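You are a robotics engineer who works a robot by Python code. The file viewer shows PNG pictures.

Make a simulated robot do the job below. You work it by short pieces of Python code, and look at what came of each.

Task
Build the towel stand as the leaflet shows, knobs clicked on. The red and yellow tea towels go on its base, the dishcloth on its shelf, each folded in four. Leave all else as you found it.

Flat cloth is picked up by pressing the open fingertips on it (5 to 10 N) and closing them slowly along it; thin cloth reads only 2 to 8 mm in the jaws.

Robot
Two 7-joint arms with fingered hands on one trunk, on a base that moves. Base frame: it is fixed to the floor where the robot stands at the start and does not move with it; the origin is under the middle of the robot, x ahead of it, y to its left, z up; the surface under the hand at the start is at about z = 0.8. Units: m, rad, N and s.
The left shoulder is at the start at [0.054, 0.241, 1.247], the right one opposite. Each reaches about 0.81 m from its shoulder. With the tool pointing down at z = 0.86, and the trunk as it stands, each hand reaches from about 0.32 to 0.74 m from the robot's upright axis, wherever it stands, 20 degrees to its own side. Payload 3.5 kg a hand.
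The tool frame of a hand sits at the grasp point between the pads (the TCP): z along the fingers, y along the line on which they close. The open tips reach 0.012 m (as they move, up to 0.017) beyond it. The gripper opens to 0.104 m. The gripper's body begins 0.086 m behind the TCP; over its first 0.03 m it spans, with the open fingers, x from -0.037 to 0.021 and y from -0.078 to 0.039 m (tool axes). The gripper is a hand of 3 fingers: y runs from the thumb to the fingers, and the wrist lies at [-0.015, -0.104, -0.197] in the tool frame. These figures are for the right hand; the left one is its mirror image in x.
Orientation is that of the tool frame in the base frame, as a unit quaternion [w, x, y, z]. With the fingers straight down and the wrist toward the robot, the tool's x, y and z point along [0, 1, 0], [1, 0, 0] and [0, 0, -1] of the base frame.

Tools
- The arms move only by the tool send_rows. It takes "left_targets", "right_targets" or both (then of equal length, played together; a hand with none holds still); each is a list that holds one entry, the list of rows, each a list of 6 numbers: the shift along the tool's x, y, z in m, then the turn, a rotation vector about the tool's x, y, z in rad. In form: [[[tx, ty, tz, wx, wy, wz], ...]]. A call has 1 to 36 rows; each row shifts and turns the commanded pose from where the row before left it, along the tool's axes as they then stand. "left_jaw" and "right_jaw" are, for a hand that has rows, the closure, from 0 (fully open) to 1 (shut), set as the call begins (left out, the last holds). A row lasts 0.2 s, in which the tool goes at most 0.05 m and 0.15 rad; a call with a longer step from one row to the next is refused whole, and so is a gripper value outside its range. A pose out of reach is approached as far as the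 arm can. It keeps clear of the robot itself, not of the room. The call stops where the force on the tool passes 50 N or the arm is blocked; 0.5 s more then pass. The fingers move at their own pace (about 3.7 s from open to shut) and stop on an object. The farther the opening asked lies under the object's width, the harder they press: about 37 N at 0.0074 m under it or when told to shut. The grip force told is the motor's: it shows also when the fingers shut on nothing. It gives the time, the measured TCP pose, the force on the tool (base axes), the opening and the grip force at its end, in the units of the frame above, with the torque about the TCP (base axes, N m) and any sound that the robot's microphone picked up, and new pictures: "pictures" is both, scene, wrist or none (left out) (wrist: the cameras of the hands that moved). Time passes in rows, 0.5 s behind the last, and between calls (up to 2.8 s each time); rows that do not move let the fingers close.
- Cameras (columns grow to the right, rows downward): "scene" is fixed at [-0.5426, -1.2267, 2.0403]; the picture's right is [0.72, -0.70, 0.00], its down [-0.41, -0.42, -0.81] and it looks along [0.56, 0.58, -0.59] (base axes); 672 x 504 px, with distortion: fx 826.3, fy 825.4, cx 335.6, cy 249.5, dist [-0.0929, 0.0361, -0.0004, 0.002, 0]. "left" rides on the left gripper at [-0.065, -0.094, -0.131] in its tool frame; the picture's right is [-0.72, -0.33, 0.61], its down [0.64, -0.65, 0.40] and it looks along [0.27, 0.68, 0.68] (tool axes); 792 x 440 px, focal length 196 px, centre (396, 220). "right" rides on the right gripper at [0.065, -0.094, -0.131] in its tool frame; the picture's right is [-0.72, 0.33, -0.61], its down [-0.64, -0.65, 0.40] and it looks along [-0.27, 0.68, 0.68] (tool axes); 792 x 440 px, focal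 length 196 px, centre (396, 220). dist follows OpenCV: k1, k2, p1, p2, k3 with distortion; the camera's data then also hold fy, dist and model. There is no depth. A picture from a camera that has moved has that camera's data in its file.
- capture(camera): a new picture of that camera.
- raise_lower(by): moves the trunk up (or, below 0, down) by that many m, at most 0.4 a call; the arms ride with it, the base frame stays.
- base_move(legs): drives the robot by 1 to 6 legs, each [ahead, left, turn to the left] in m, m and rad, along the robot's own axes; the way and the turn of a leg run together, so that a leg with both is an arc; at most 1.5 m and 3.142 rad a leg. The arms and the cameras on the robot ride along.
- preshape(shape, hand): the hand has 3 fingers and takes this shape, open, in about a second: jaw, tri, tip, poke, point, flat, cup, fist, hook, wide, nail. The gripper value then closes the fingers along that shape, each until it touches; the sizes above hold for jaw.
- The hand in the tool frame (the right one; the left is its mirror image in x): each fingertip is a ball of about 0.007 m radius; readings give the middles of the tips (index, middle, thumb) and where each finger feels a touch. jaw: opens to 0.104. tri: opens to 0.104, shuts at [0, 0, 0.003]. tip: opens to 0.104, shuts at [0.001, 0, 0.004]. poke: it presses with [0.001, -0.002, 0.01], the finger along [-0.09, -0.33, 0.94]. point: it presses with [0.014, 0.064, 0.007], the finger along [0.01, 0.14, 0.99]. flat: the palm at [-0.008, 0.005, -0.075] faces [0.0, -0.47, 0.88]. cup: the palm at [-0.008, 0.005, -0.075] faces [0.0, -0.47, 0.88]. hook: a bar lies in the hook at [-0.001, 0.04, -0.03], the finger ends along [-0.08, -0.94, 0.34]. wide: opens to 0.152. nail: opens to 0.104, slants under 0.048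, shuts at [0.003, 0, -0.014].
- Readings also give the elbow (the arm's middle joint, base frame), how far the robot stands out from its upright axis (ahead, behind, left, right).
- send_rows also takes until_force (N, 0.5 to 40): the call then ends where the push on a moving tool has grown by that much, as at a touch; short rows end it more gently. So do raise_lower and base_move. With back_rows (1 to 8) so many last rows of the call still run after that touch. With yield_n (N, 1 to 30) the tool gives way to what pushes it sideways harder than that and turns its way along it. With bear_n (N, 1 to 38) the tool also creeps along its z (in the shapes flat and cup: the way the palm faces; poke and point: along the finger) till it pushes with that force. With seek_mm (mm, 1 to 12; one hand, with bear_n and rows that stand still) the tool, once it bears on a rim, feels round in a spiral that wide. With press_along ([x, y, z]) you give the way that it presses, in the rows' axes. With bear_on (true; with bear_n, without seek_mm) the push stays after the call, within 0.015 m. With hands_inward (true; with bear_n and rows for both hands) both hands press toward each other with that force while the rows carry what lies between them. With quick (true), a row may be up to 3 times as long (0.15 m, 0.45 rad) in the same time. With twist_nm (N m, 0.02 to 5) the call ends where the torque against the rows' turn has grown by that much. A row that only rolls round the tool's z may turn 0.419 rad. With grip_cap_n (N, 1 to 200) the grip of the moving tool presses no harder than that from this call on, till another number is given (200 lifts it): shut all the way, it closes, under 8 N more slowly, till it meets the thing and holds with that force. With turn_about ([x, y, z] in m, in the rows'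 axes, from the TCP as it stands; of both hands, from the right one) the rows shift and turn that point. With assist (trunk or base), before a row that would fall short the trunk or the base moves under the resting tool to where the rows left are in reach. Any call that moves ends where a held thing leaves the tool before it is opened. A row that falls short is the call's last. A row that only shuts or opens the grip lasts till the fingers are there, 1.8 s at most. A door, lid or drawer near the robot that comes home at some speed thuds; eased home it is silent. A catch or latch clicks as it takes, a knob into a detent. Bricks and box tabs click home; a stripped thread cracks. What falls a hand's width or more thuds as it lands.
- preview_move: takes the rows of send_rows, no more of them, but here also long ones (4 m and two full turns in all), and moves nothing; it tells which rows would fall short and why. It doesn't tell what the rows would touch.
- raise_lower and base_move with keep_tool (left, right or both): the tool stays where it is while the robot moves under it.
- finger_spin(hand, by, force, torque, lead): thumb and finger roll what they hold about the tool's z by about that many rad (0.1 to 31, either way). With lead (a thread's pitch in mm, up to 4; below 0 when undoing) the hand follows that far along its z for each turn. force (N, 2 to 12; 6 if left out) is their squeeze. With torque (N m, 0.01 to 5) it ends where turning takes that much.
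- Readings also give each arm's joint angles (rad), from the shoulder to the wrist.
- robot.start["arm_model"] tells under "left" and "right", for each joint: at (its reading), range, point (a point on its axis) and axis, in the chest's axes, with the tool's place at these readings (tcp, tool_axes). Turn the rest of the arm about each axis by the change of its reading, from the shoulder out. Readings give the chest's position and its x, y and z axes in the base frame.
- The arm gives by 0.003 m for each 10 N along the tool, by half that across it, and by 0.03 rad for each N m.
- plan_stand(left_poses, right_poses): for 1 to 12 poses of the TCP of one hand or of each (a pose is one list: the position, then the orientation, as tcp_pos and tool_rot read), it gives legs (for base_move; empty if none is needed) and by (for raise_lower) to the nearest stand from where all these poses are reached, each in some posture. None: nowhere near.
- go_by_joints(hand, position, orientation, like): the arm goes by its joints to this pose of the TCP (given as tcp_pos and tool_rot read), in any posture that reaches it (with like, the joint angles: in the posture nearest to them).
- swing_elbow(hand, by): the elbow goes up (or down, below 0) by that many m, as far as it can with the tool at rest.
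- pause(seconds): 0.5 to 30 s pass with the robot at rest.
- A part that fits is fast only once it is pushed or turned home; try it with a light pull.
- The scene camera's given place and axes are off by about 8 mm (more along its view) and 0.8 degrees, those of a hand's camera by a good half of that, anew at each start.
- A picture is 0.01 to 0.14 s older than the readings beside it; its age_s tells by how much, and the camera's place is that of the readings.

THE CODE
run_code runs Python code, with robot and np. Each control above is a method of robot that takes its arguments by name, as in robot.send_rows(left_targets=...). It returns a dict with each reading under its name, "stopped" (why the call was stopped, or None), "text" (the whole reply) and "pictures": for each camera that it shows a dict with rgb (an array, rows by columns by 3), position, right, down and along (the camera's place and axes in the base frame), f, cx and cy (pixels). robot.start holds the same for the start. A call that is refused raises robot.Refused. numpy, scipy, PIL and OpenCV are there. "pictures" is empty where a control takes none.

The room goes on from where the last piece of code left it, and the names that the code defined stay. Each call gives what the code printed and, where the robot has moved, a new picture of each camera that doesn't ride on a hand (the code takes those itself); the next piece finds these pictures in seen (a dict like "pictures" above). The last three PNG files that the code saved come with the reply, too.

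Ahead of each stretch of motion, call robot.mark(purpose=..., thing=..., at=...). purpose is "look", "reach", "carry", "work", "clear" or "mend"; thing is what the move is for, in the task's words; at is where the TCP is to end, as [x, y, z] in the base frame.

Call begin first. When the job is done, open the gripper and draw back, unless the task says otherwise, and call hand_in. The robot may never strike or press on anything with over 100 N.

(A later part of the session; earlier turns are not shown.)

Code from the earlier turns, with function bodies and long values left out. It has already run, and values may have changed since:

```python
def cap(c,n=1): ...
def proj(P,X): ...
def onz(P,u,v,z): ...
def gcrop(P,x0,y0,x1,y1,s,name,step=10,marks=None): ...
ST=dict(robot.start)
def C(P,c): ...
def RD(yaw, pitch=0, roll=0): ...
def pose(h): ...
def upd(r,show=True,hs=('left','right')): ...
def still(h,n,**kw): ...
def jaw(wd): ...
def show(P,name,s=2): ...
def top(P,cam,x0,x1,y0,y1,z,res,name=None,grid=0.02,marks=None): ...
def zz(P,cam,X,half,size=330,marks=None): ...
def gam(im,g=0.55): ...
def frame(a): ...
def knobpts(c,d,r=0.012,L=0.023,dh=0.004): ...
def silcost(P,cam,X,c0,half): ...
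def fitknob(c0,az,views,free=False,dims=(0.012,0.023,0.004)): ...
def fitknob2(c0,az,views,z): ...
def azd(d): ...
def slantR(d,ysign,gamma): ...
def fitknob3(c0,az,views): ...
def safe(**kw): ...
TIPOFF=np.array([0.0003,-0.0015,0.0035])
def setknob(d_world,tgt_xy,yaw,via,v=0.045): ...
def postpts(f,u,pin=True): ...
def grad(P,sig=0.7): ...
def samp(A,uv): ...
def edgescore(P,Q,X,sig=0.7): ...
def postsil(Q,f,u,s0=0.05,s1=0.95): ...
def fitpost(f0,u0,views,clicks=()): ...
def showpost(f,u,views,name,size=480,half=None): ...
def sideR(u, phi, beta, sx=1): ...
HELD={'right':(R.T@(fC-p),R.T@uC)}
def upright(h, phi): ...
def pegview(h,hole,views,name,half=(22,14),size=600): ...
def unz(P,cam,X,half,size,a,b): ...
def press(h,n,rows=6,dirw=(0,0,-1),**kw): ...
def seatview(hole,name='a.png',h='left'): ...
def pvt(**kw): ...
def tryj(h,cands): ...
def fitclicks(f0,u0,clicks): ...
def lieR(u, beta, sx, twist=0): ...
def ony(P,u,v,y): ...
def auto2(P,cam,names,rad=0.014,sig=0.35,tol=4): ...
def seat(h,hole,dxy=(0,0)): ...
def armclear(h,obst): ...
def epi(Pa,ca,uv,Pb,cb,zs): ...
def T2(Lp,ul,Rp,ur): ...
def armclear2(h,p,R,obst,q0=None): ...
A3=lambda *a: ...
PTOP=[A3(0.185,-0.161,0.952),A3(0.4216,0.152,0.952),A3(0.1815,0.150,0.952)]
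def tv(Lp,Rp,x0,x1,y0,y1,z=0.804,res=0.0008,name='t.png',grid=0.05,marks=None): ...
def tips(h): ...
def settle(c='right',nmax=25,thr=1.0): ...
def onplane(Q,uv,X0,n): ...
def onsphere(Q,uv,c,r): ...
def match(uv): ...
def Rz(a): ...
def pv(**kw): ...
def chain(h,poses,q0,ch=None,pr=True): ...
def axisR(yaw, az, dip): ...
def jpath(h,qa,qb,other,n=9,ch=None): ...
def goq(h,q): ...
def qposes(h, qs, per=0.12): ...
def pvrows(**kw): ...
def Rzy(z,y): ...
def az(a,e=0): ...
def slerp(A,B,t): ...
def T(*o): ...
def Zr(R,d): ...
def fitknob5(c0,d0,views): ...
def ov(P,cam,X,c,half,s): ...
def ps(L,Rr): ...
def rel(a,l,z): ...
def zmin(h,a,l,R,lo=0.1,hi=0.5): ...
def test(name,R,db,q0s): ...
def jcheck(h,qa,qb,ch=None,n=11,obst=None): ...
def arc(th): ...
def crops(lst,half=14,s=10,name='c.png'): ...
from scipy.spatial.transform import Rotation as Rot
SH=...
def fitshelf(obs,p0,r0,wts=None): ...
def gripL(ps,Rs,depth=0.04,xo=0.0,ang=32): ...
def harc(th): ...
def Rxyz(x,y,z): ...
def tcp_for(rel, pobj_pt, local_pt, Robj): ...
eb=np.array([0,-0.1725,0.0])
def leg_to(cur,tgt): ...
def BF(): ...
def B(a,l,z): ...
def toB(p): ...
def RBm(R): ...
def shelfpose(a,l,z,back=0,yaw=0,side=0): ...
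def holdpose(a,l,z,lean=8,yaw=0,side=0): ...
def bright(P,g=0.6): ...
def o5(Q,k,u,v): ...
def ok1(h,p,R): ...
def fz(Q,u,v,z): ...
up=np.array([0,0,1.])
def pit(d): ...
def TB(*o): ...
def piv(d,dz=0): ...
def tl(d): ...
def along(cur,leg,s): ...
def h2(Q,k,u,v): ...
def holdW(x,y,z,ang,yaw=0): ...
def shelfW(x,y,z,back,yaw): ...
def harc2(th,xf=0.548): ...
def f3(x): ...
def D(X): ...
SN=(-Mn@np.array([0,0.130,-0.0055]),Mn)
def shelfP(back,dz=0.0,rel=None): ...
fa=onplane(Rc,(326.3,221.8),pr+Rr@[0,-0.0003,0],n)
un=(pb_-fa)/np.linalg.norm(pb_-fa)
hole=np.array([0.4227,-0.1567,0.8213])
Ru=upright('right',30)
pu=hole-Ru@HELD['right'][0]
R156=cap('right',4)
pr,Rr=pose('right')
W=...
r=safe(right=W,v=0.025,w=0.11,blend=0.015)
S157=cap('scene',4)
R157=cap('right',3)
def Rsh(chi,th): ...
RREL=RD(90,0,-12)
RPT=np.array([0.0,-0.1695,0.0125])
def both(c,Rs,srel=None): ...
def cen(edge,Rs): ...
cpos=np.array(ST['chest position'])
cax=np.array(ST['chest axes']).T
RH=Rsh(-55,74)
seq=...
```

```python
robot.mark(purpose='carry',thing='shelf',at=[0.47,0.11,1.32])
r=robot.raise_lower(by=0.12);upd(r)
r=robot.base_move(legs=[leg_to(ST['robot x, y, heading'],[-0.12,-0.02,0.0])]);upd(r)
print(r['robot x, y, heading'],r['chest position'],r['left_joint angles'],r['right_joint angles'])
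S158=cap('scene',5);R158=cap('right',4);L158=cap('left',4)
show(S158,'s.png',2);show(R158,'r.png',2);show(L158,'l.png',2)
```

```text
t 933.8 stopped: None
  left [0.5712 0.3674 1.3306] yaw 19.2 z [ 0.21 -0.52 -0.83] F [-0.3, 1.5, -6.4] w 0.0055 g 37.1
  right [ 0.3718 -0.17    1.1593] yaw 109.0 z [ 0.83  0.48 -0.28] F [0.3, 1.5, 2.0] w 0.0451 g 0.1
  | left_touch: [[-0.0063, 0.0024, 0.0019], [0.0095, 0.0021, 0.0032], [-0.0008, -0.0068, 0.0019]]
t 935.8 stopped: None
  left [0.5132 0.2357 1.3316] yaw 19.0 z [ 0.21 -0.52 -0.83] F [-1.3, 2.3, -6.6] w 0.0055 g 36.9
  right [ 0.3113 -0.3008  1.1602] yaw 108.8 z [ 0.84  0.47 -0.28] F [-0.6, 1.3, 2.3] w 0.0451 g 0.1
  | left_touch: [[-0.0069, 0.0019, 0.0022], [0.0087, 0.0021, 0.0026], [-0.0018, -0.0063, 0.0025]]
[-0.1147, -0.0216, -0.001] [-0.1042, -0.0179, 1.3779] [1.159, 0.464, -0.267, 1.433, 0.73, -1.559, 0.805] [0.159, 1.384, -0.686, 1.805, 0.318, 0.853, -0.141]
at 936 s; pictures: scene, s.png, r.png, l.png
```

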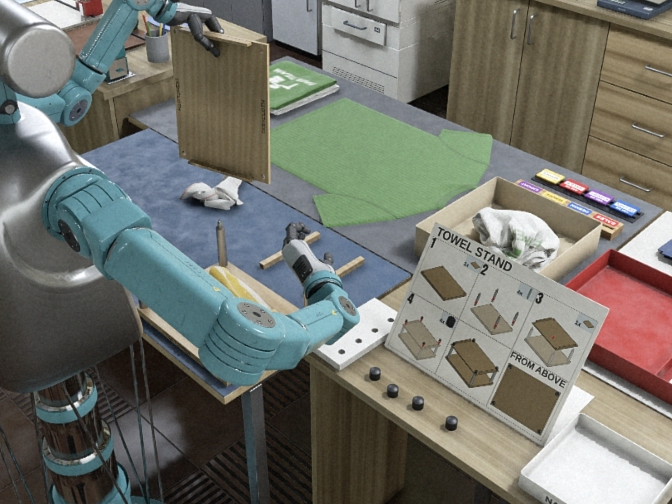

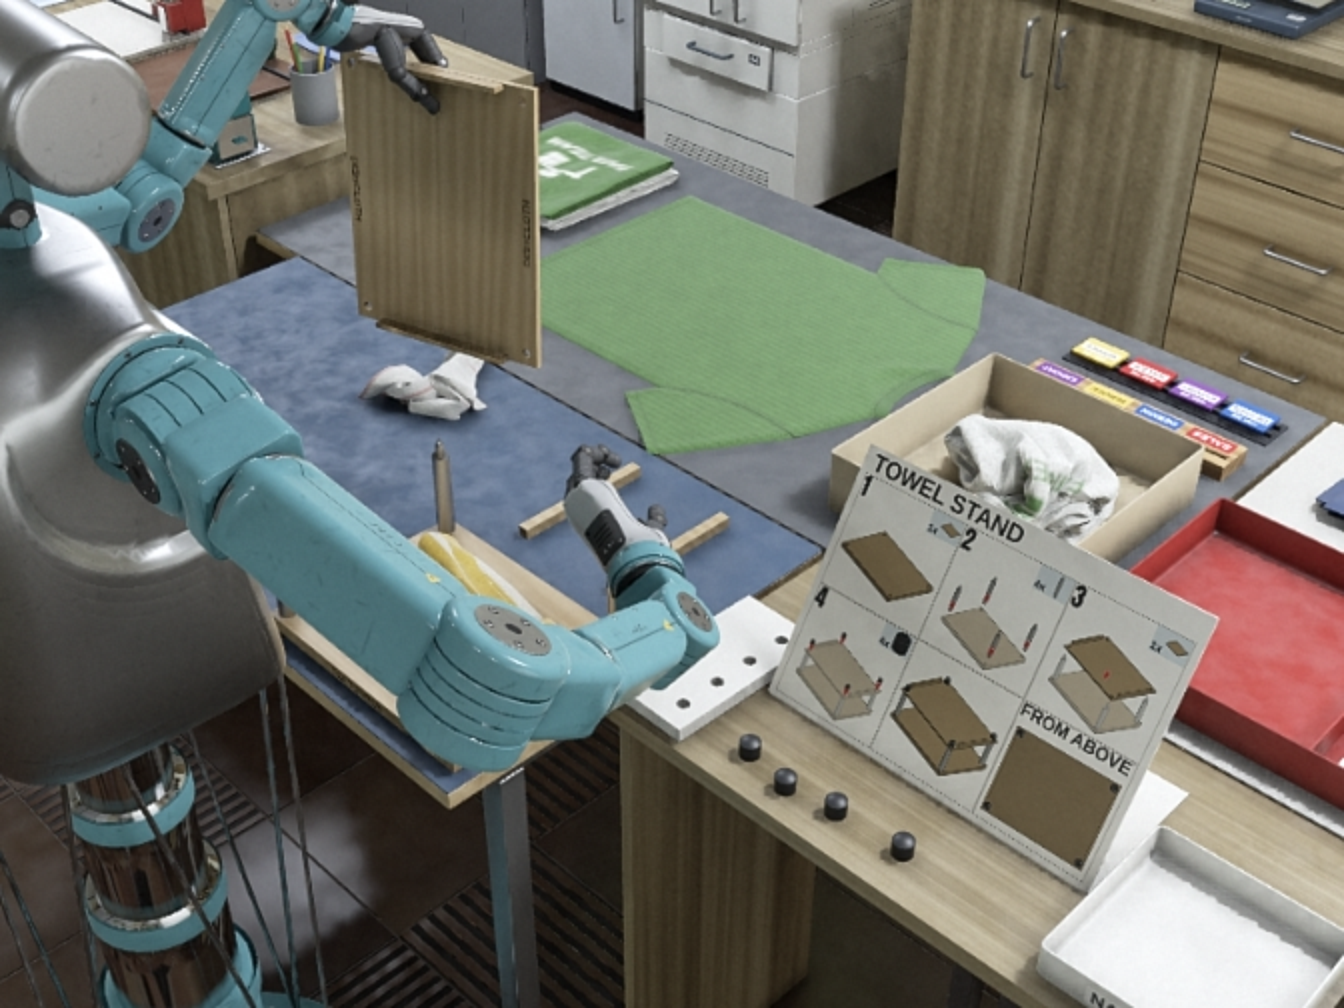

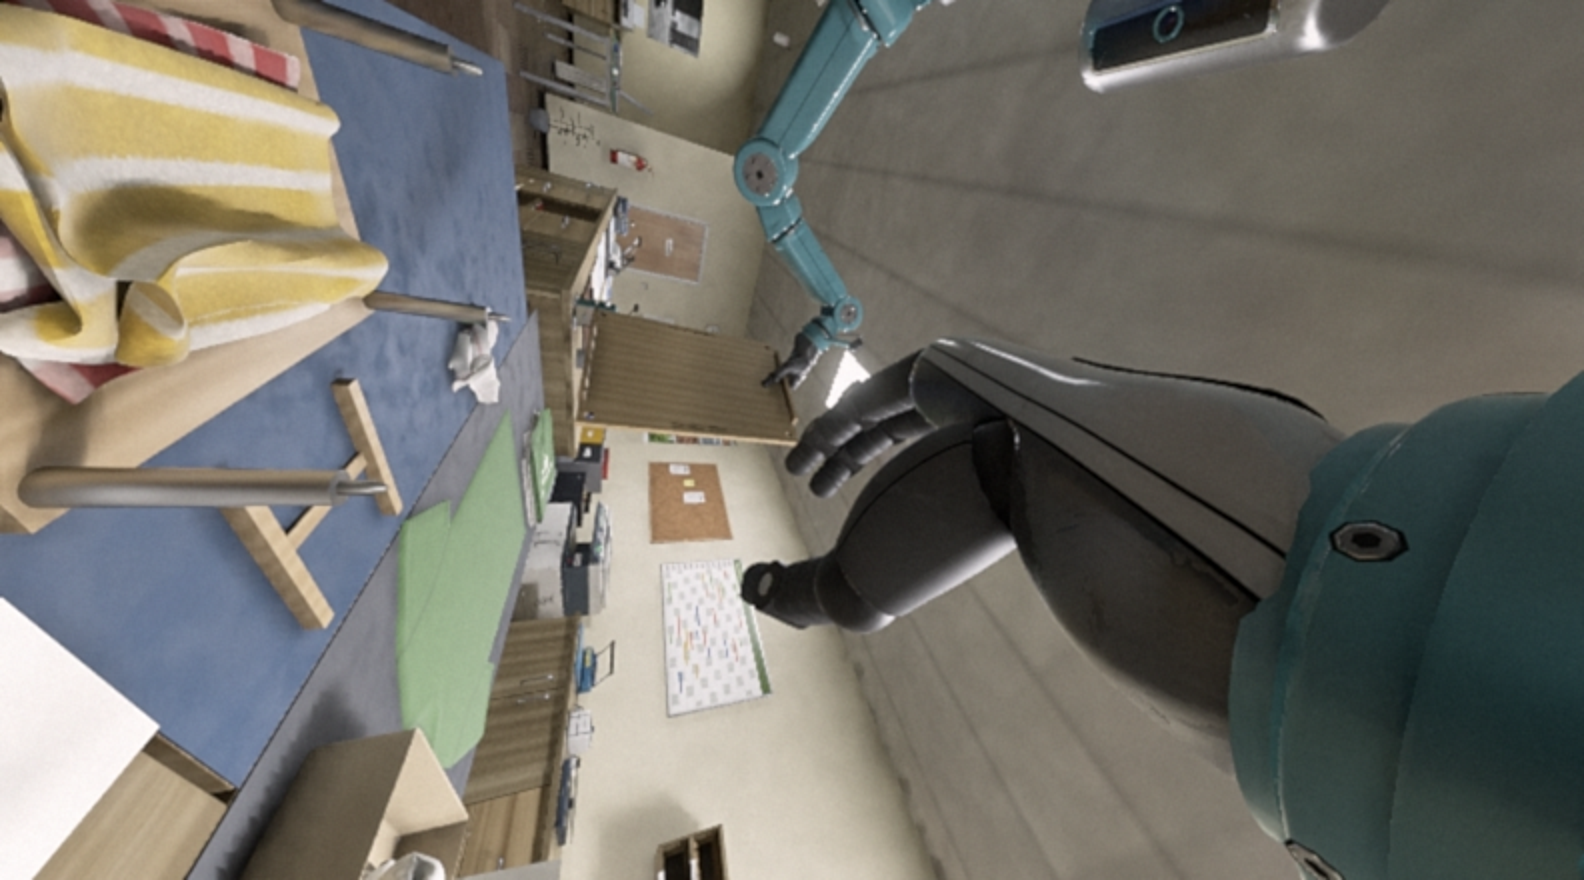

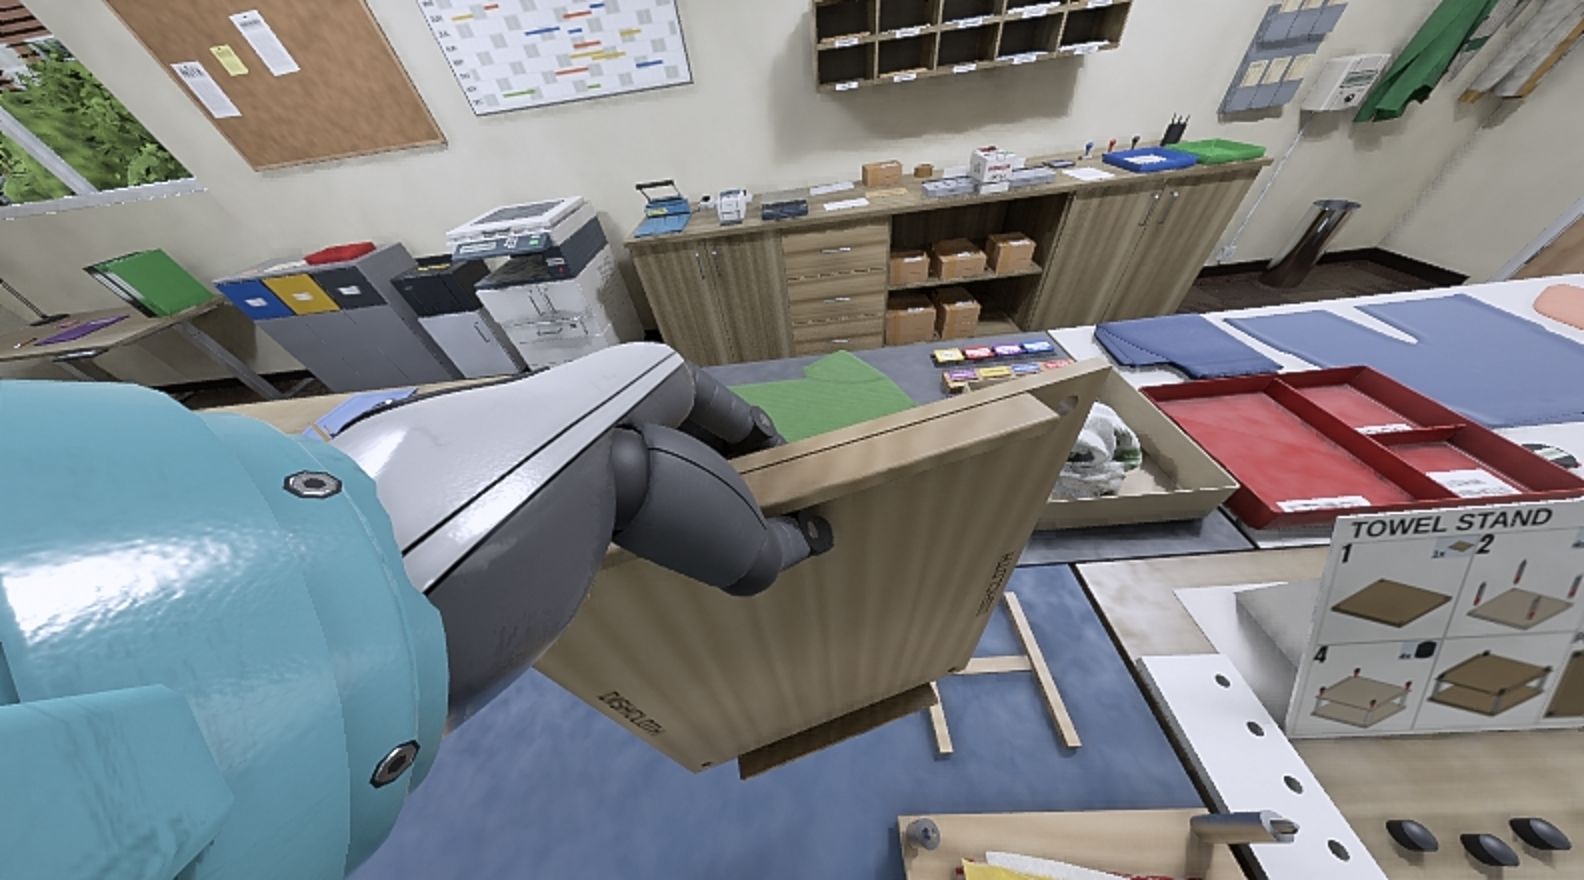

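```python
def path(chi,th,edge,roll):
    global RREL
    RREL=RD(90,0,roll)
    RH=Rsh(chi,th);cH=cen(edge,RH);cE=np.array([0.3025,-0.004,1.10])
    out=[]
    for s in (0,0.25,0.5,0.75,1):
        Rs=Rsh(chi*(1-s)**1.5+0.5*s,th*(1-s))
        out.append((cH*(1-s)+cE*s,Rs))
    return out
for args in [(-45,72,(0.40,0.05,1.03),-12),(-25,70,(0.38,0.03,1.03),0),(-25,70,(0.38,0.03,1.03),-12)]:
    sq=path(*args);print(args)
    chain('left',[pose('left')]+[both(*s)[0] for s in sq],np.array(ST['left_joint angles']))
    chain('right',[pose('right')]+[both(*s)[1] for s in sq],np.array(ST['right_joint angles']))
crops([(R158,192.3,243.8),(R158,240.7,35.2),(R158,255,159),(L158,648.7,414.3),(L158,461,416.5),(S158,219,220),(R157,282,293.5),(R157,305,163)])
```

```text
(-45, 72, (0.4, 0.05, 1.03), -12)
[0.513 0.236 1.332] [ 1.16  0.46 -0.27  1.43  0.73 -1.56  0.8 ] 0.0 0.0 elbow [0.17 0.35 1.29] forearm down -45
[0.47  0.12  1.316] [ 1.19  0.2  -0.46  1.61  0.39 -1.98  1.57] 0.0 0.0 elbow [0.2  0.27 1.28] forearm down -50
[0.443 0.135 1.272] [ 1.15  0.39 -0.57  1.68  0.74 -1.98  2.1 ] 0.0 0.0 elbow [0.18 0.32 1.28] forearm down -42
[0.399 0.146 1.219] [ 0.85  0.43 -0.37  1.9   0.82 -1.98  2.41] 0.0 0.0 elbow [0.14 0.34 1.21] forearm down -45
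[0.348 0.144 1.158] [ 0.42  0.39 -0.13  2.13  0.84 -1.82  2.57] 0.0 0.0 elbow [0.05 0.34 1.13] forearm down -43
[0.301 0.126 1.094] [ 0.    0.26  0.03  2.2   0.89 -1.51  2.48] 0.0 0.0 elbow [-0.06  0.3   1.09] forearm down -28
[ 0.311 -0.301  1.16 ] [ 0.16  1.38 -0.69  1.8   0.32  0.85 -0.14] 0.0 0.0 elbow [-0.05 -0.55  1.31] forearm down 29
[0.392 0.042 1.037] [ 0.31  0.09 -0.82  1.19  0.47  0.59 -0.28] 0.0 0.0 elbow [ 0.02 -0.26  1.09] forearm down 20
[ 0.351 -0.031  1.041] [ 0.44  0.6  -1.03  1.66  0.58  0.2  -0.04] 0.0 0.0 elbow [ 0.03 -0.41  1.14] forearm down 15
[ 0.331 -0.097  1.058] [ 1.14  0.91 -1.74  1.81  0.53  0.18  0.4 ] 0.0 0.0 elbow [ 0.1  -0.48  1.28] forearm down 27
[ 0.321 -0.145  1.083] [ 1.89  0.79 -2.47  1.86  0.4   0.27  0.76] 0.0 0.0 elbow [ 0.14 -0.46  1.42] forearm down 41
[ 0.304 -0.173  1.112] [ 2.14  0.72 -2.54  1.97 -0.68  0.32  1.87] 0.0 0.0 elbow [ 0.13 -0.45  1.48] forearm down 37
(-25, 70, (0.38, 0.03, 1.03), 0)
[0.513 0.236 1.332] [ 1.16  0.46 -0.27  1.43  0.73 -1.56  0.8 ] 0.0 0.0 elbow [0.17 0.35 1.29] forearm down -45
[0.426 0.128 1.312] [ 1.5   0.51 -1.05  1.8   0.89 -1.98  2.4 ] 0.0 0.0 elbow [0.19 0.35 1.36] forearm down -28
[0.402 0.142 1.269] [ 1.3   0.62 -0.9   1.9   1.01 -1.91  2.64] 0.0 0.0 elbow [0.17 0.38 1.32] forearm down -30
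[0.37  0.148 1.216] [ 1.02  0.77 -0.76  2.07  1.09 -1.71  2.85] 0.0 0.0 elbow [0.12 0.42 1.27] forearm down -28
[0.334 0.143 1.157] [ 0.62  0.91 -0.62  2.21  1.08 -1.34  2.97] 0.0 0.0 elbow [0.05 0.45 1.23] forearm down -19
[0.301 0.126 1.094] [ 0.22  0.95 -0.55  2.2   1.05 -0.87  2.94] 0.0 0.0 elbow [-0.02  0.46  1.2 ] forearm down -3
[ 0.311 -0.301  1.16 ] [ 0.16  1.38 -0.69  1.8   0.32  0.85 -0.14] 0.0 0.0 elbow [-0.05 -0.55  1.31] forearm down 29
[0.375 0.02  1.037] [ 0.66  0.32 -1.19  1.01  0.22  0.85  0.53] 0.0 0.0 elbow [ 0.1  -0.33  1.14] forearm down 30
[ 0.348 -0.047  1.042] [ 0.87  0.65 -1.44  1.36  0.11  0.65  0.82] 0.0 0.0 elbow [ 0.11 -0.42  1.21] forearm down 27
[ 0.332 -0.105  1.059] [ 1.25  0.82 -1.79  1.53 -0.11  0.59  1.18] 0.0 0.0 elbow [ 0.13 -0.46  1.29] forearm down 28
[ 0.32  -0.147  1.084] [ 1.67  0.82 -2.14  1.65 -0.34  0.6   1.53] 0.0 0.0 elbow [ 0.14 -0.46  1.38] forearm down 29
[ 0.304 -0.173  1.112] [ 2.05  0.69 -2.44  1.78 -0.51  0.6   1.83] 0.0 0.0 elbow [ 0.15 -0.43  1.46] forearm down 33
(-25, 70, (0.38, 0.03, 1.03), -12)
[0.513 0.236 1.332] [ 1.16  0.46 -0.27  1.43  0.73 -1.56  0.8 ] 0.0 0.0 elbow [0.17 0.35 1.29] forearm down -45
[0.426 0.128 1.312] [ 1.5   0.51 -1.05  1.8   0.89 -1.98  2.4 ] 0.0 0.0 elbow [0.19 0.35 1.36] forearm down -28
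[0.402 0.142 1.269] [ 1.3   0.62 -0.9   1.9   1.01 -1.91  2.64] 0.0 0.0 elbow [0.17 0.38 1.32] forearm down -30
[0.37  0.148 1.216] [ 1.02  0.77 -0.76  2.07  1.09 -1.71  2.85] 0.0 0.0 elbow [0.12 0.42 1.27] forearm down -28
[0.334 0.143 1.157] [ 0.62  0.91 -0.62  2.21  1.08 -1.34  2.97] 0.0 0.0 elbow [0.05 0.45 1.23] forearm down -19
[0.301 0.126 1.094] [ 0.22  0.95 -0.55  2.2   1.05 -0.87  2.94] 0.0 0.0 elbow [-0.02  0.46  1.2 ] forearm down -3
[ 0.311 -0.301  1.16 ] [ 0.16  1.38 -0.69  1.8   0.32  0.85 -0.14] 0.0 0.0 elbow [-0.05 -0.55  1.31] forearm down 29
[0.375 0.02  1.037] [ 0.52  0.33 -1.08  1.18  0.33  0.68  0.21] 0.0 0.0 elbow [ 0.07 -0.33  1.12] forearm down 25
[ 0.348 -0.047  1.042] [ 0.73  0.7  -1.33  1.54  0.29  0.43  0.46] 0.0 0.0 elbow [ 0.08 -0.43  1.19] forearm down 24
[ 0.332 -0.105  1.059] [ 1.23  0.9  -1.8   1.72  0.13  0.34  0.8 ] 0.0 0.0 elbow [ 0.11 -0.48  1.29] forearm down 29
[ 0.32  -0.147  1.084] [ 1.82  0.84 -2.36  1.84 -0.    0.31  1.1 ] 0.0 0.0 elbow [ 0.13 -0.47  1.41] forearm down 36
[ 0.304 -0.173  1.112] [ 2.14  0.72 -2.54  1.97 -0.68  0.32  1.87] 0.0 0.0 elbow [ 0.13 -0.45  1.48] forearm down 37
at 936 s; pictures: c.png
```

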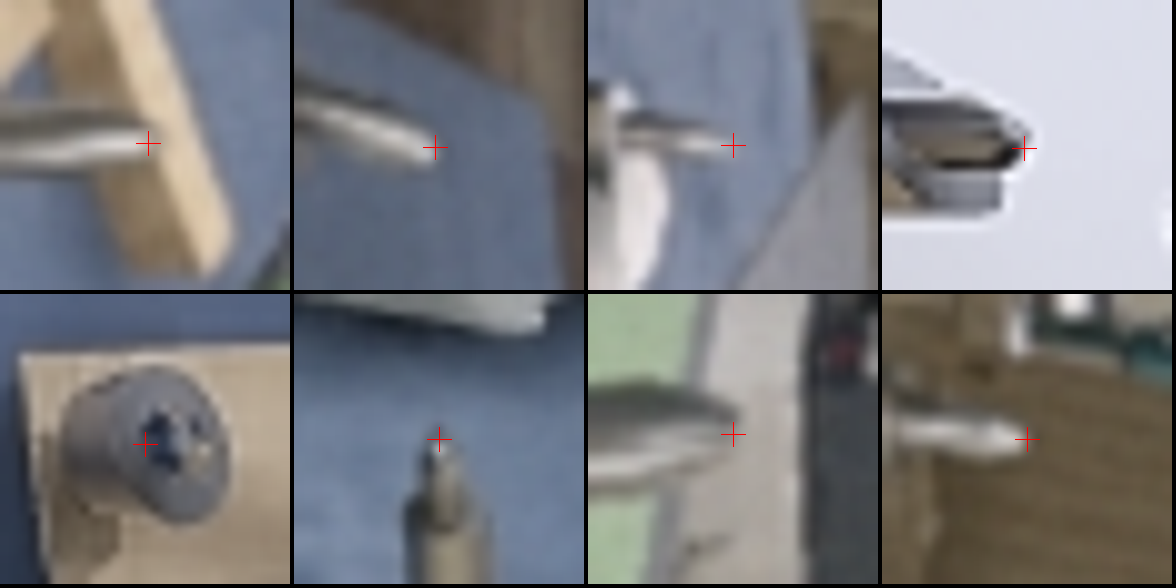

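```python
for args in [(-35,70,(0.39,0.04,1.03),-30),(-30,68,(0.39,0.04,1.03),-40)]:
    sq=path(*args);print(args)
    chain('left',[pose('left')]+[both(*s)[0] for s in sq],np.array(ST['left_joint angles']))
    chain('right',[pose('right')]+[both(*s)[1] for s in sq],np.array(ST['right_joint angles']))
Rc=C(R158,'right');Lc=C(L158,'left');Sc=C(S158,'scene');Rc7=C(R157,'right')
def TT_(*o):
    X=T(*o);X=X[0] if isinstance(X,tuple) else X;return np.round(X,4)
print('FR',TT_((Rc,192.3,243.5),(Lc,648.3,414.2),(Rc7,282.3,293)),onz(Lc,648.3,414.2,0.952))
print('FL',TT_((Rc,254.7,159),(Lc,463.3,416.3),(Rc7,304.8,163),(Sc,219,219.7)),onz(Lc,463.3,416.3,0.952))
print(PTOP,TIPOFF)
```

```text
(-35, 70, (0.39, 0.04, 1.03), -30)
[0.513 0.236 1.332] [ 1.16  0.46 -0.27  1.43  0.73 -1.56  0.8 ] 0.0 0.0 elbow [0.17 0.35 1.29] forearm down -45
[0.452 0.129 1.312] [ 1.3   0.39 -0.74  1.7   0.66 -1.98  1.98] 0.0 0.0 elbow [0.19 0.32 1.31] forearm down -40
[0.426 0.142 1.269] [ 1.17  0.49 -0.67  1.78  0.84 -1.98  2.33] 0.0 0.0 elbow [0.17 0.35 1.28] forearm down -39
[0.386 0.149 1.216] [ 0.86  0.55 -0.46  1.98  0.92 -1.9   2.58] 0.0 0.0 elbow [0.13 0.37 1.22] forearm down -41
[0.342 0.144 1.157] [ 0.43  0.56 -0.24  2.17  0.93 -1.68  2.71] 0.0 0.0 elbow [0.04 0.38 1.15] forearm down -37
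[0.301 0.126 1.094] [ 0.01  0.46 -0.09  2.2   0.96 -1.34  2.61] 0.0 0.0 elbow [-0.06  0.35  1.11] forearm down -23
[ 0.311 -0.301  1.16 ] [ 0.16  1.38 -0.69  1.8   0.32  0.85 -0.14] 0.0 0.0 elbow [-0.05 -0.55  1.31] forearm down 29
[0.384 0.031 1.037] [ 0.2   0.05 -0.73  1.27  0.45  0.56 -0.49] 0.0 0.0 elbow [-0.01 -0.25  1.08] forearm down 17
[ 0.35  -0.039  1.042] [ 0.21  0.48 -0.79  1.73  0.54  0.11 -0.38] 0.0 0.0 elbow [-0.01 -0.38  1.11] forearm down 8
[ 0.333 -0.101  1.059] [ 0.55  0.88 -1.08  1.95  0.74 -0.09 -0.31] 0.0 0.0 elbow [ 0.03 -0.48  1.2 ] forearm down 12
[ 0.321 -0.146  1.084] [ 0.83  1.04 -1.19  2.06  1.23 -0.4  -0.72] 0.0 0.0 elbow [ 0.05 -0.51  1.26] forearm down 8
[ 0.304 -0.173  1.112] [ 1.    1.07 -1.2   2.19  1.18 -0.8  -0.66] 0.0 0.0 elbow [ 0.06 -0.51  1.29] forearm down 0
(-30, 68, (0.39, 0.04, 1.03), -40)
[0.513 0.236 1.332] [ 1.16  0.46 -0.27  1.43  0.73 -1.56  0.8 ] 0.0 0.0 elbow [0.17 0.35 1.29] forearm down -45
[0.449 0.143 1.308] [ 1.33  0.45 -0.79  1.71  0.72 -1.98  2.11] 0.0 0.0 elbow [0.19 0.34 1.32] forearm down -37
[0.421 0.152 1.265] [ 1.15  0.52 -0.66  1.82  0.87 -1.98  2.4 ] 0.0 0.0 elbow [0.17 0.36 1.28] forearm down -39
[0.382 0.155 1.213] [ 0.84  0.59 -0.47  2.01  0.95 -1.88  2.63] 0.0 0.0 elbow [0.12 0.38 1.22] forearm down -39
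[0.34  0.147 1.155] [ 0.42  0.6  -0.26  2.17  0.95 -1.64  2.74] 0.0 0.0 elbow [0.04 0.39 1.15] forearm down -35
[0.301 0.126 1.094] [ 0.02  0.51 -0.13  2.2   0.97 -1.3   2.64] 0.0 0.0 elbow [-0.06  0.37  1.11] forearm down -22
[ 0.311 -0.301  1.16 ] [ 0.16  1.38 -0.69  1.8   0.32  0.85 -0.14] 0.0 0.0 elbow [-0.05 -0.55  1.31] forearm down 29
[0.385 0.031 1.037] [ 0.17 -0.01 -0.68  1.27  0.43  0.56 -0.62] 0.0 0.0 elbow [-0.02 -0.24  1.08] forearm down 17
[ 0.354 -0.039  1.044] [ 0.12  0.38 -0.69  1.74  0.48  0.09 -0.55] 0.0 0.0 elbow [-0.04 -0.35  1.09] forearm down 6
[ 0.336 -0.099  1.061] [ 0.28  0.75 -0.8   1.98  0.63 -0.18 -0.51] 0.0 0.0 elbow [-0.01 -0.45  1.16] forearm down 4
[ 0.323 -0.144  1.085] [ 0.52  0.99 -0.91  2.13  0.88 -0.43 -0.65] 0.0 0.0 elbow [ 0.02 -0.5   1.22] forearm down 3
[ 0.304 -0.173  1.112] [ 0.68  1.05 -0.93  2.29  0.92 -0.79 -0.68] 0.0 0.0 elbow [ 0.03 -0.51  1.25] forearm down -4
FR [ 0.421 -0.157  0.953] [ 0.42057608 -0.15717216  0.952     ]
FL [0.419 0.156 0.954] [0.41903052 0.15665908 0.952     ]
[array([ 0.185, -0.161,  0.952]), array([0.4216, 0.152 , 0.952 ]), array([0.1815, 0.15  , 0.952 ])] [ 0.0003 -0.0015  0.0035]
at 936 s; pictures: none, as the robot has not moved
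```

```python
PIN4=[np.array(p) for p in PTOP]+[np.array([0.421,-0.157,0.952])]
sq=path(-35,70,(0.39,0.04,1.04),-35)
SL=(SN[0],Rot.from_matrix(np.array([[-0.82,-0.57,0.05],[-0.09,0.03,-0.995],[0.565,-0.82,-0.08]])).as_matrix());SL=(-SL[1]@np.array([0,0.130,-0.0055]),SL[1])
(LH,RHp)=both(*sq[0],srel=SL)
pre=(RHp[0]-0.06*RHp[1][:,2],RHp[1])
pl,Rl=pose('left');pr,Rr=pose('right')
WL=[((pl+LH[0])/2,slerp(Rl,LH[1],0.5)),LH];WR=[((pr+pre[0])/2+[-0.01,0,0.01],slerp(Rr,pre[1],0.55)),pre]
print(pv(left=WL,right=WR))
for p_,R_ in WR+[RHp]+[both(*s)[1] for s in sq[1:]]:
    print(f3(p_),f3(armclear2('right',p_,R_,PIN4,np.array([0.2,0.3,-0.7,1.5,0.45,0.4,-0.5]))[2]),'cam',f3(p_+R_@[0.065,-0.094,-0.131]))
```

```text
OK
[0.31, -0.144, 1.122] [0.082, 0.423, 0.34, 0.254] cam [0.164, -0.2, 1.046]
[0.329, 0.013, 1.064] [0.069, 0.273, 0.13, 0.232] cam [0.168, 0.007, 1.0]
[0.384, 0.031, 1.047] [0.052, 0.216, 0.114, 0.187] cam [0.223, 0.025, 0.983]
[0.35, -0.039, 1.05] [0.072, 0.323, 0.23, 0.193] cam [0.188, -0.094, 1.018]
[0.333, -0.101, 1.064] [0.096, 0.409, 0.335, 0.23] cam [0.182, -0.188, 1.068]
[0.321, -0.146, 1.086] [0.171, 0.462, 0.411, 0.276] cam [0.186, -0.247, 1.125]
[0.304, -0.173, 1.112] [0.232, 0.491, 0.456, 0.323] cam [0.176, -0.269, 1.183]
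at 936 s; pictures: scene
```

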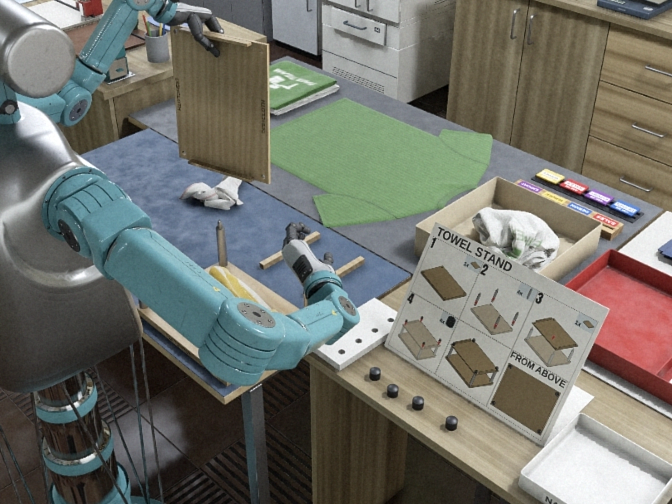

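```python
robot.mark(purpose='reach',thing='shelf',at=[float(v) for v in RHp[0]])
r=robot.preshape(shape='tip',hand='right');upd(r)
r=safe(left=WL,right=WR,v=0.025,w=0.085,blend=0.04,right_jaw=jaw(0.034))
print(r['left_joint angles'],r['right_joint angles'],r['right_fingertips'],armclear('right',PIN4))
S159=cap('scene',4);R159=cap('right',4);L159=cap('left',4)
show(S159,'s.png',2);show(R159,'r.png',2);show(L159,'l.png',2)
```

```text
t 936.6 stopped: None
  left [0.5133 0.2349 1.3319] yaw 19.0 z [ 0.21 -0.52 -0.83] F [-0.8, 1.3, -6.7] w 0.0055 g 36.6
  right [ 0.3111 -0.3014  1.1602] yaw 108.8 z [ 0.84  0.47 -0.28] F [-0.5, 1.0, 2.0] w 0.0968 g 0.1
  | left_touch: [[-0.0074, 0.0017, 0.0024], [0.0087, 0.0017, 0.0022], [-0.0008, -0.0057, 0.0019]]
t 940.6 stopped: None
  left [0.4521 0.1297 1.322 ] yaw 60.5 z [ 0.34 -0.49 -0.8 ] F [-1.1, 2.1, -5.9] w 0.0055 g 37.1
  right [0.3292 0.0137 1.0645] yaw 55.4 z [ 0.91  0.3  -0.28] F [0.0, 1.1, 2.3] w 0.033 g 0.1
  | left_touch: [[-0.0069, 0.0016, 0.0015], [0.0095, 0.0024, 0.0035], [-0.001, -0.0049, 0.0017]] | left joints allow a turn about the tool's z of: [4.363, -1.222] | right joints allow a turn about the tool's z of: [0.175, -4.712]
[1.337, 0.38, -0.73, 1.66, 0.682, -2.011, 2.032] [-0.017, 0.08, -0.698, 1.583, 0.543, 0.494, -0.759] [[-0.0001, 0.0238, 0.0044], [-0.0088, -0.004, -0.0479], [0.0, -0.0249, 0.0028]] [[0.252, 0.069, 0.074, 0.154], [0.606, 0.336, 0.297, 0.273], [0.449, 0.208, 0.194, 0.129], [0.469, 0.259, 0.233, 0.283]]
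at 941 s; pictures: scene, s.png, r.png, l.png
```

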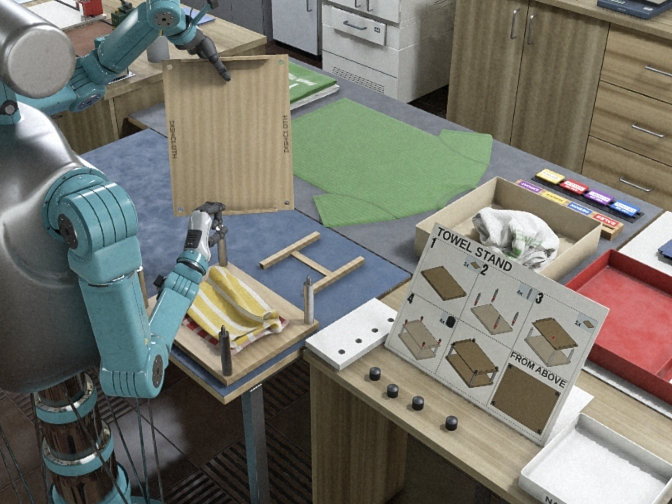

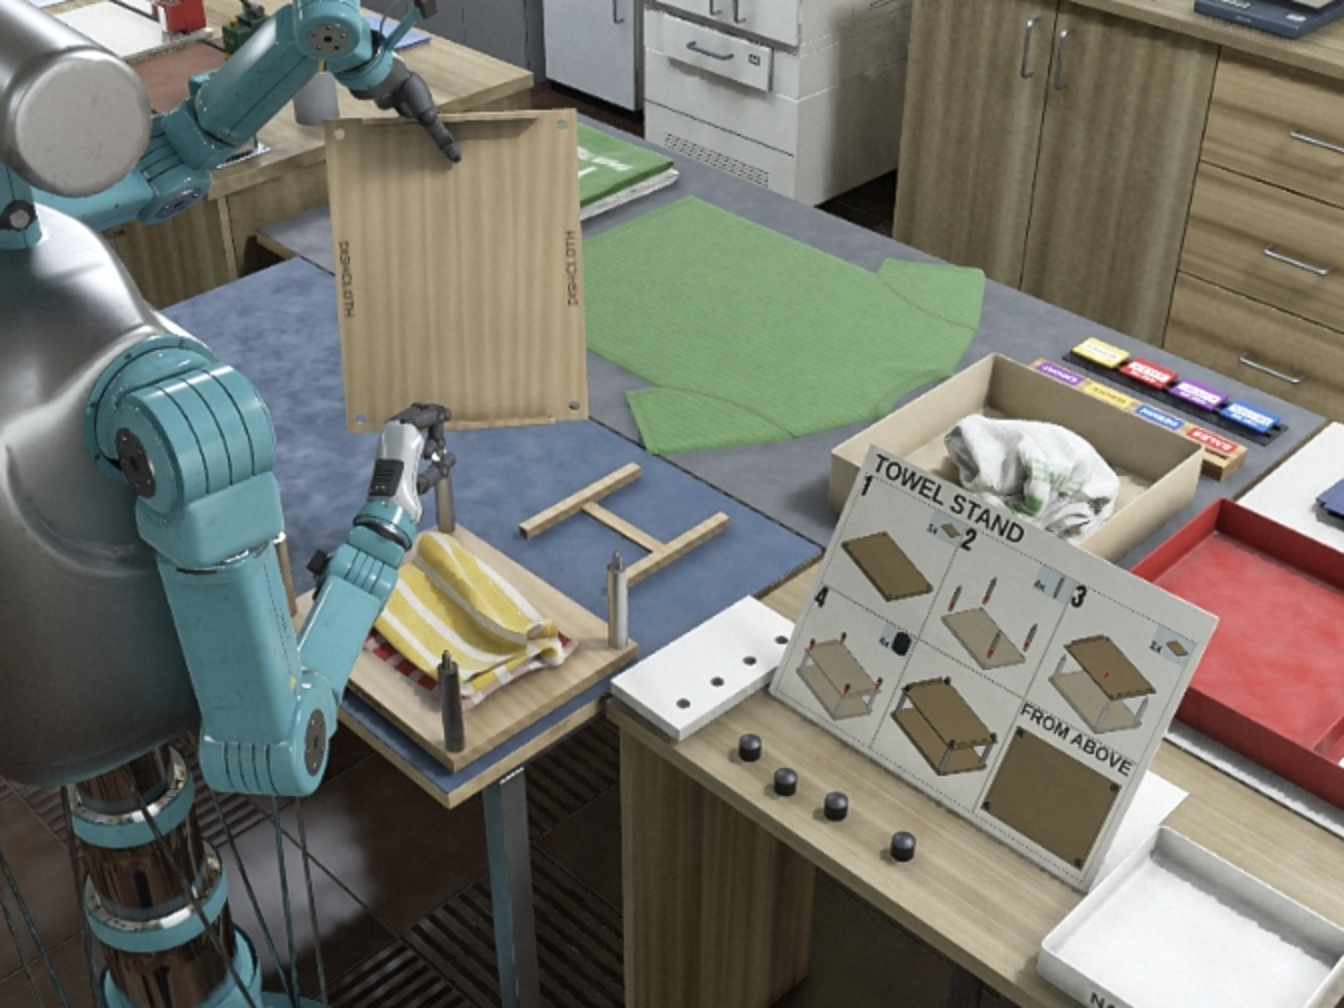

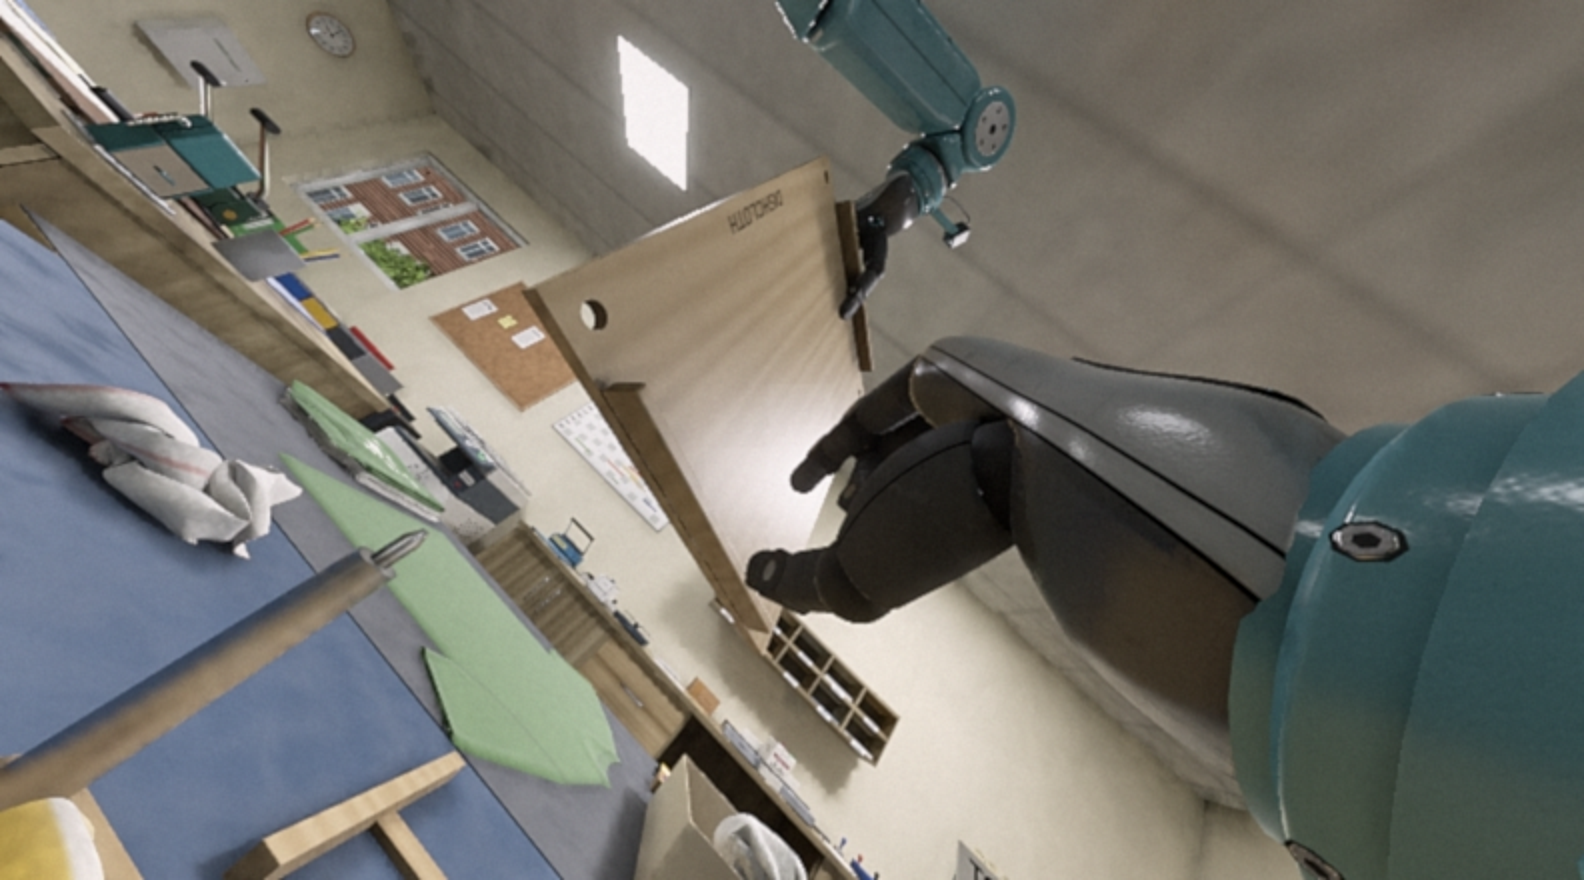

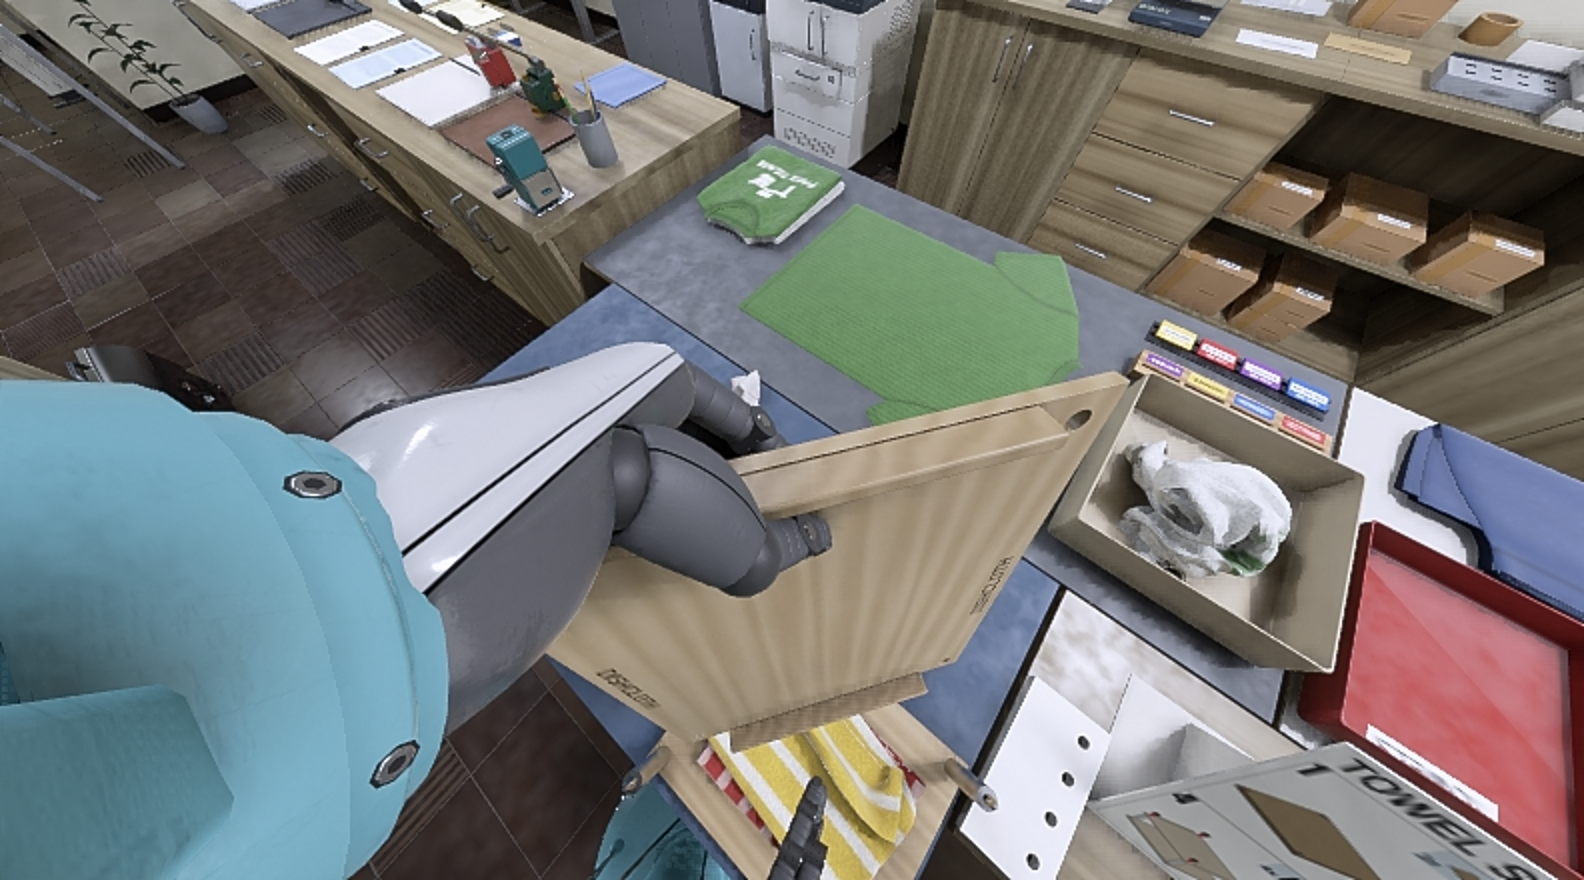

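```python
import inspect
pl,Rl=pose('left');pr,Rr=pose('right')
c0=pl+Rl@SL[0];R0=Rl@SL[1]
print(c0,Rot.from_matrix(R0).as_euler('ZXY',degrees=True))
obs=[h2(C(S159,'scene') if 'position' not in S159 else S159,'NL',339,133)]
print(type(S159),S159.keys())
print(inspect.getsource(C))
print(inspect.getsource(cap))
```

```text
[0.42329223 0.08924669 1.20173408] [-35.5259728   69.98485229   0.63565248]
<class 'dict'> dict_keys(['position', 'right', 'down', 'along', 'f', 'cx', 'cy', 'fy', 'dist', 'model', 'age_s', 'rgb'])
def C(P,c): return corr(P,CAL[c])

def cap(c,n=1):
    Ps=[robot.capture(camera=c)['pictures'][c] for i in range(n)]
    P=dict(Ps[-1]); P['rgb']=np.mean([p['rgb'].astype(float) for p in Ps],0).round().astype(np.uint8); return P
at 941 s; pictures: none, as the robot has not moved
```

```python
Qs,Qr,Ql=C(S159,'scene'),C(R159,'right'),C(L159,'left')
obs=[h2(Qs,'NL',339,133),h2(Qs,'FL',562,124),h2(Qs,'NR',361,419),h2(Qs,'FR',574,405),
     h2(Qr,'NR',594,315),h2(Qr,'NL',826,177),h2(Ql,'FL',1079,419),h2(Ql,'FR',946,660)]
for Q,k,u,v in obs: print(k,np.round(np.array(proj(Q,c0+R0@SH[k])[0]).ravel()[:2],1),(u,v))
cS,RS=fitshelf(obs,c0,Rot.from_matrix(R0).as_rotvec())
print(cS,Rot.from_matrix(RS).as_euler('ZXY',degrees=True))
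print('rail pt',cS+RS@RPT,'planned',RHp, pr)
cS2,RS2=fitshelf(obs[4:],c0,Rot.from_matrix(R0).as_rotvec())
print(cS2,Rot.from_matrix(RS2).as_euler('ZXY',degrees=True),cS2+RS2@RPT)
show(R159,'a.png',2)
```

```text
NL [168.9  66.5] (169.0, 66.0)
FL [280.2  59.9] (280.5, 61.5)
NR [182.2 209.3] (180.0, 209.0)
FR [288.8 200.8] (286.5, 202.0)
NR [301. 161.] (296.5, 157.0)
NL [412.6  87.1] (412.5, 88.0)
FL [535.3 207.6] (539.0, 209.0)
FR [472.4 329.7] (472.5, 329.5)
res mm [ 0.9 -0.1  0.8 -1.8  2.2 -1.1  2.6 -0.9  0.4  0.3 -0.1 -0.5 -1.3  1.6 -3.7  1.7]
[0.4228816  0.09007019 1.20130211] [-37.55358312  70.43770676   1.78772818]
rail pt [0.38142353 0.03550567 1.04576935] planned (array([0.3838512 , 0.03121861, 1.04709433]), array([[-0.36186066,  0.19617469,  0.91135742],
       [ 0.91135742,  0.2801665 ,  0.30155328],
       [-0.19617469,  0.93969262, -0.2801665 ]])) [0.3292 0.0137 1.0645]
res mm [ 1.   1.3 -0.7 -0.5  0.8 -0.1 -1.7  0.3]
[0.42411513 0.09059862 1.20302267] [-36.85304124  70.59903444   0.68593771] [0.38339487 0.03602215 1.04729929]
at 941 s; pictures: a.png
```

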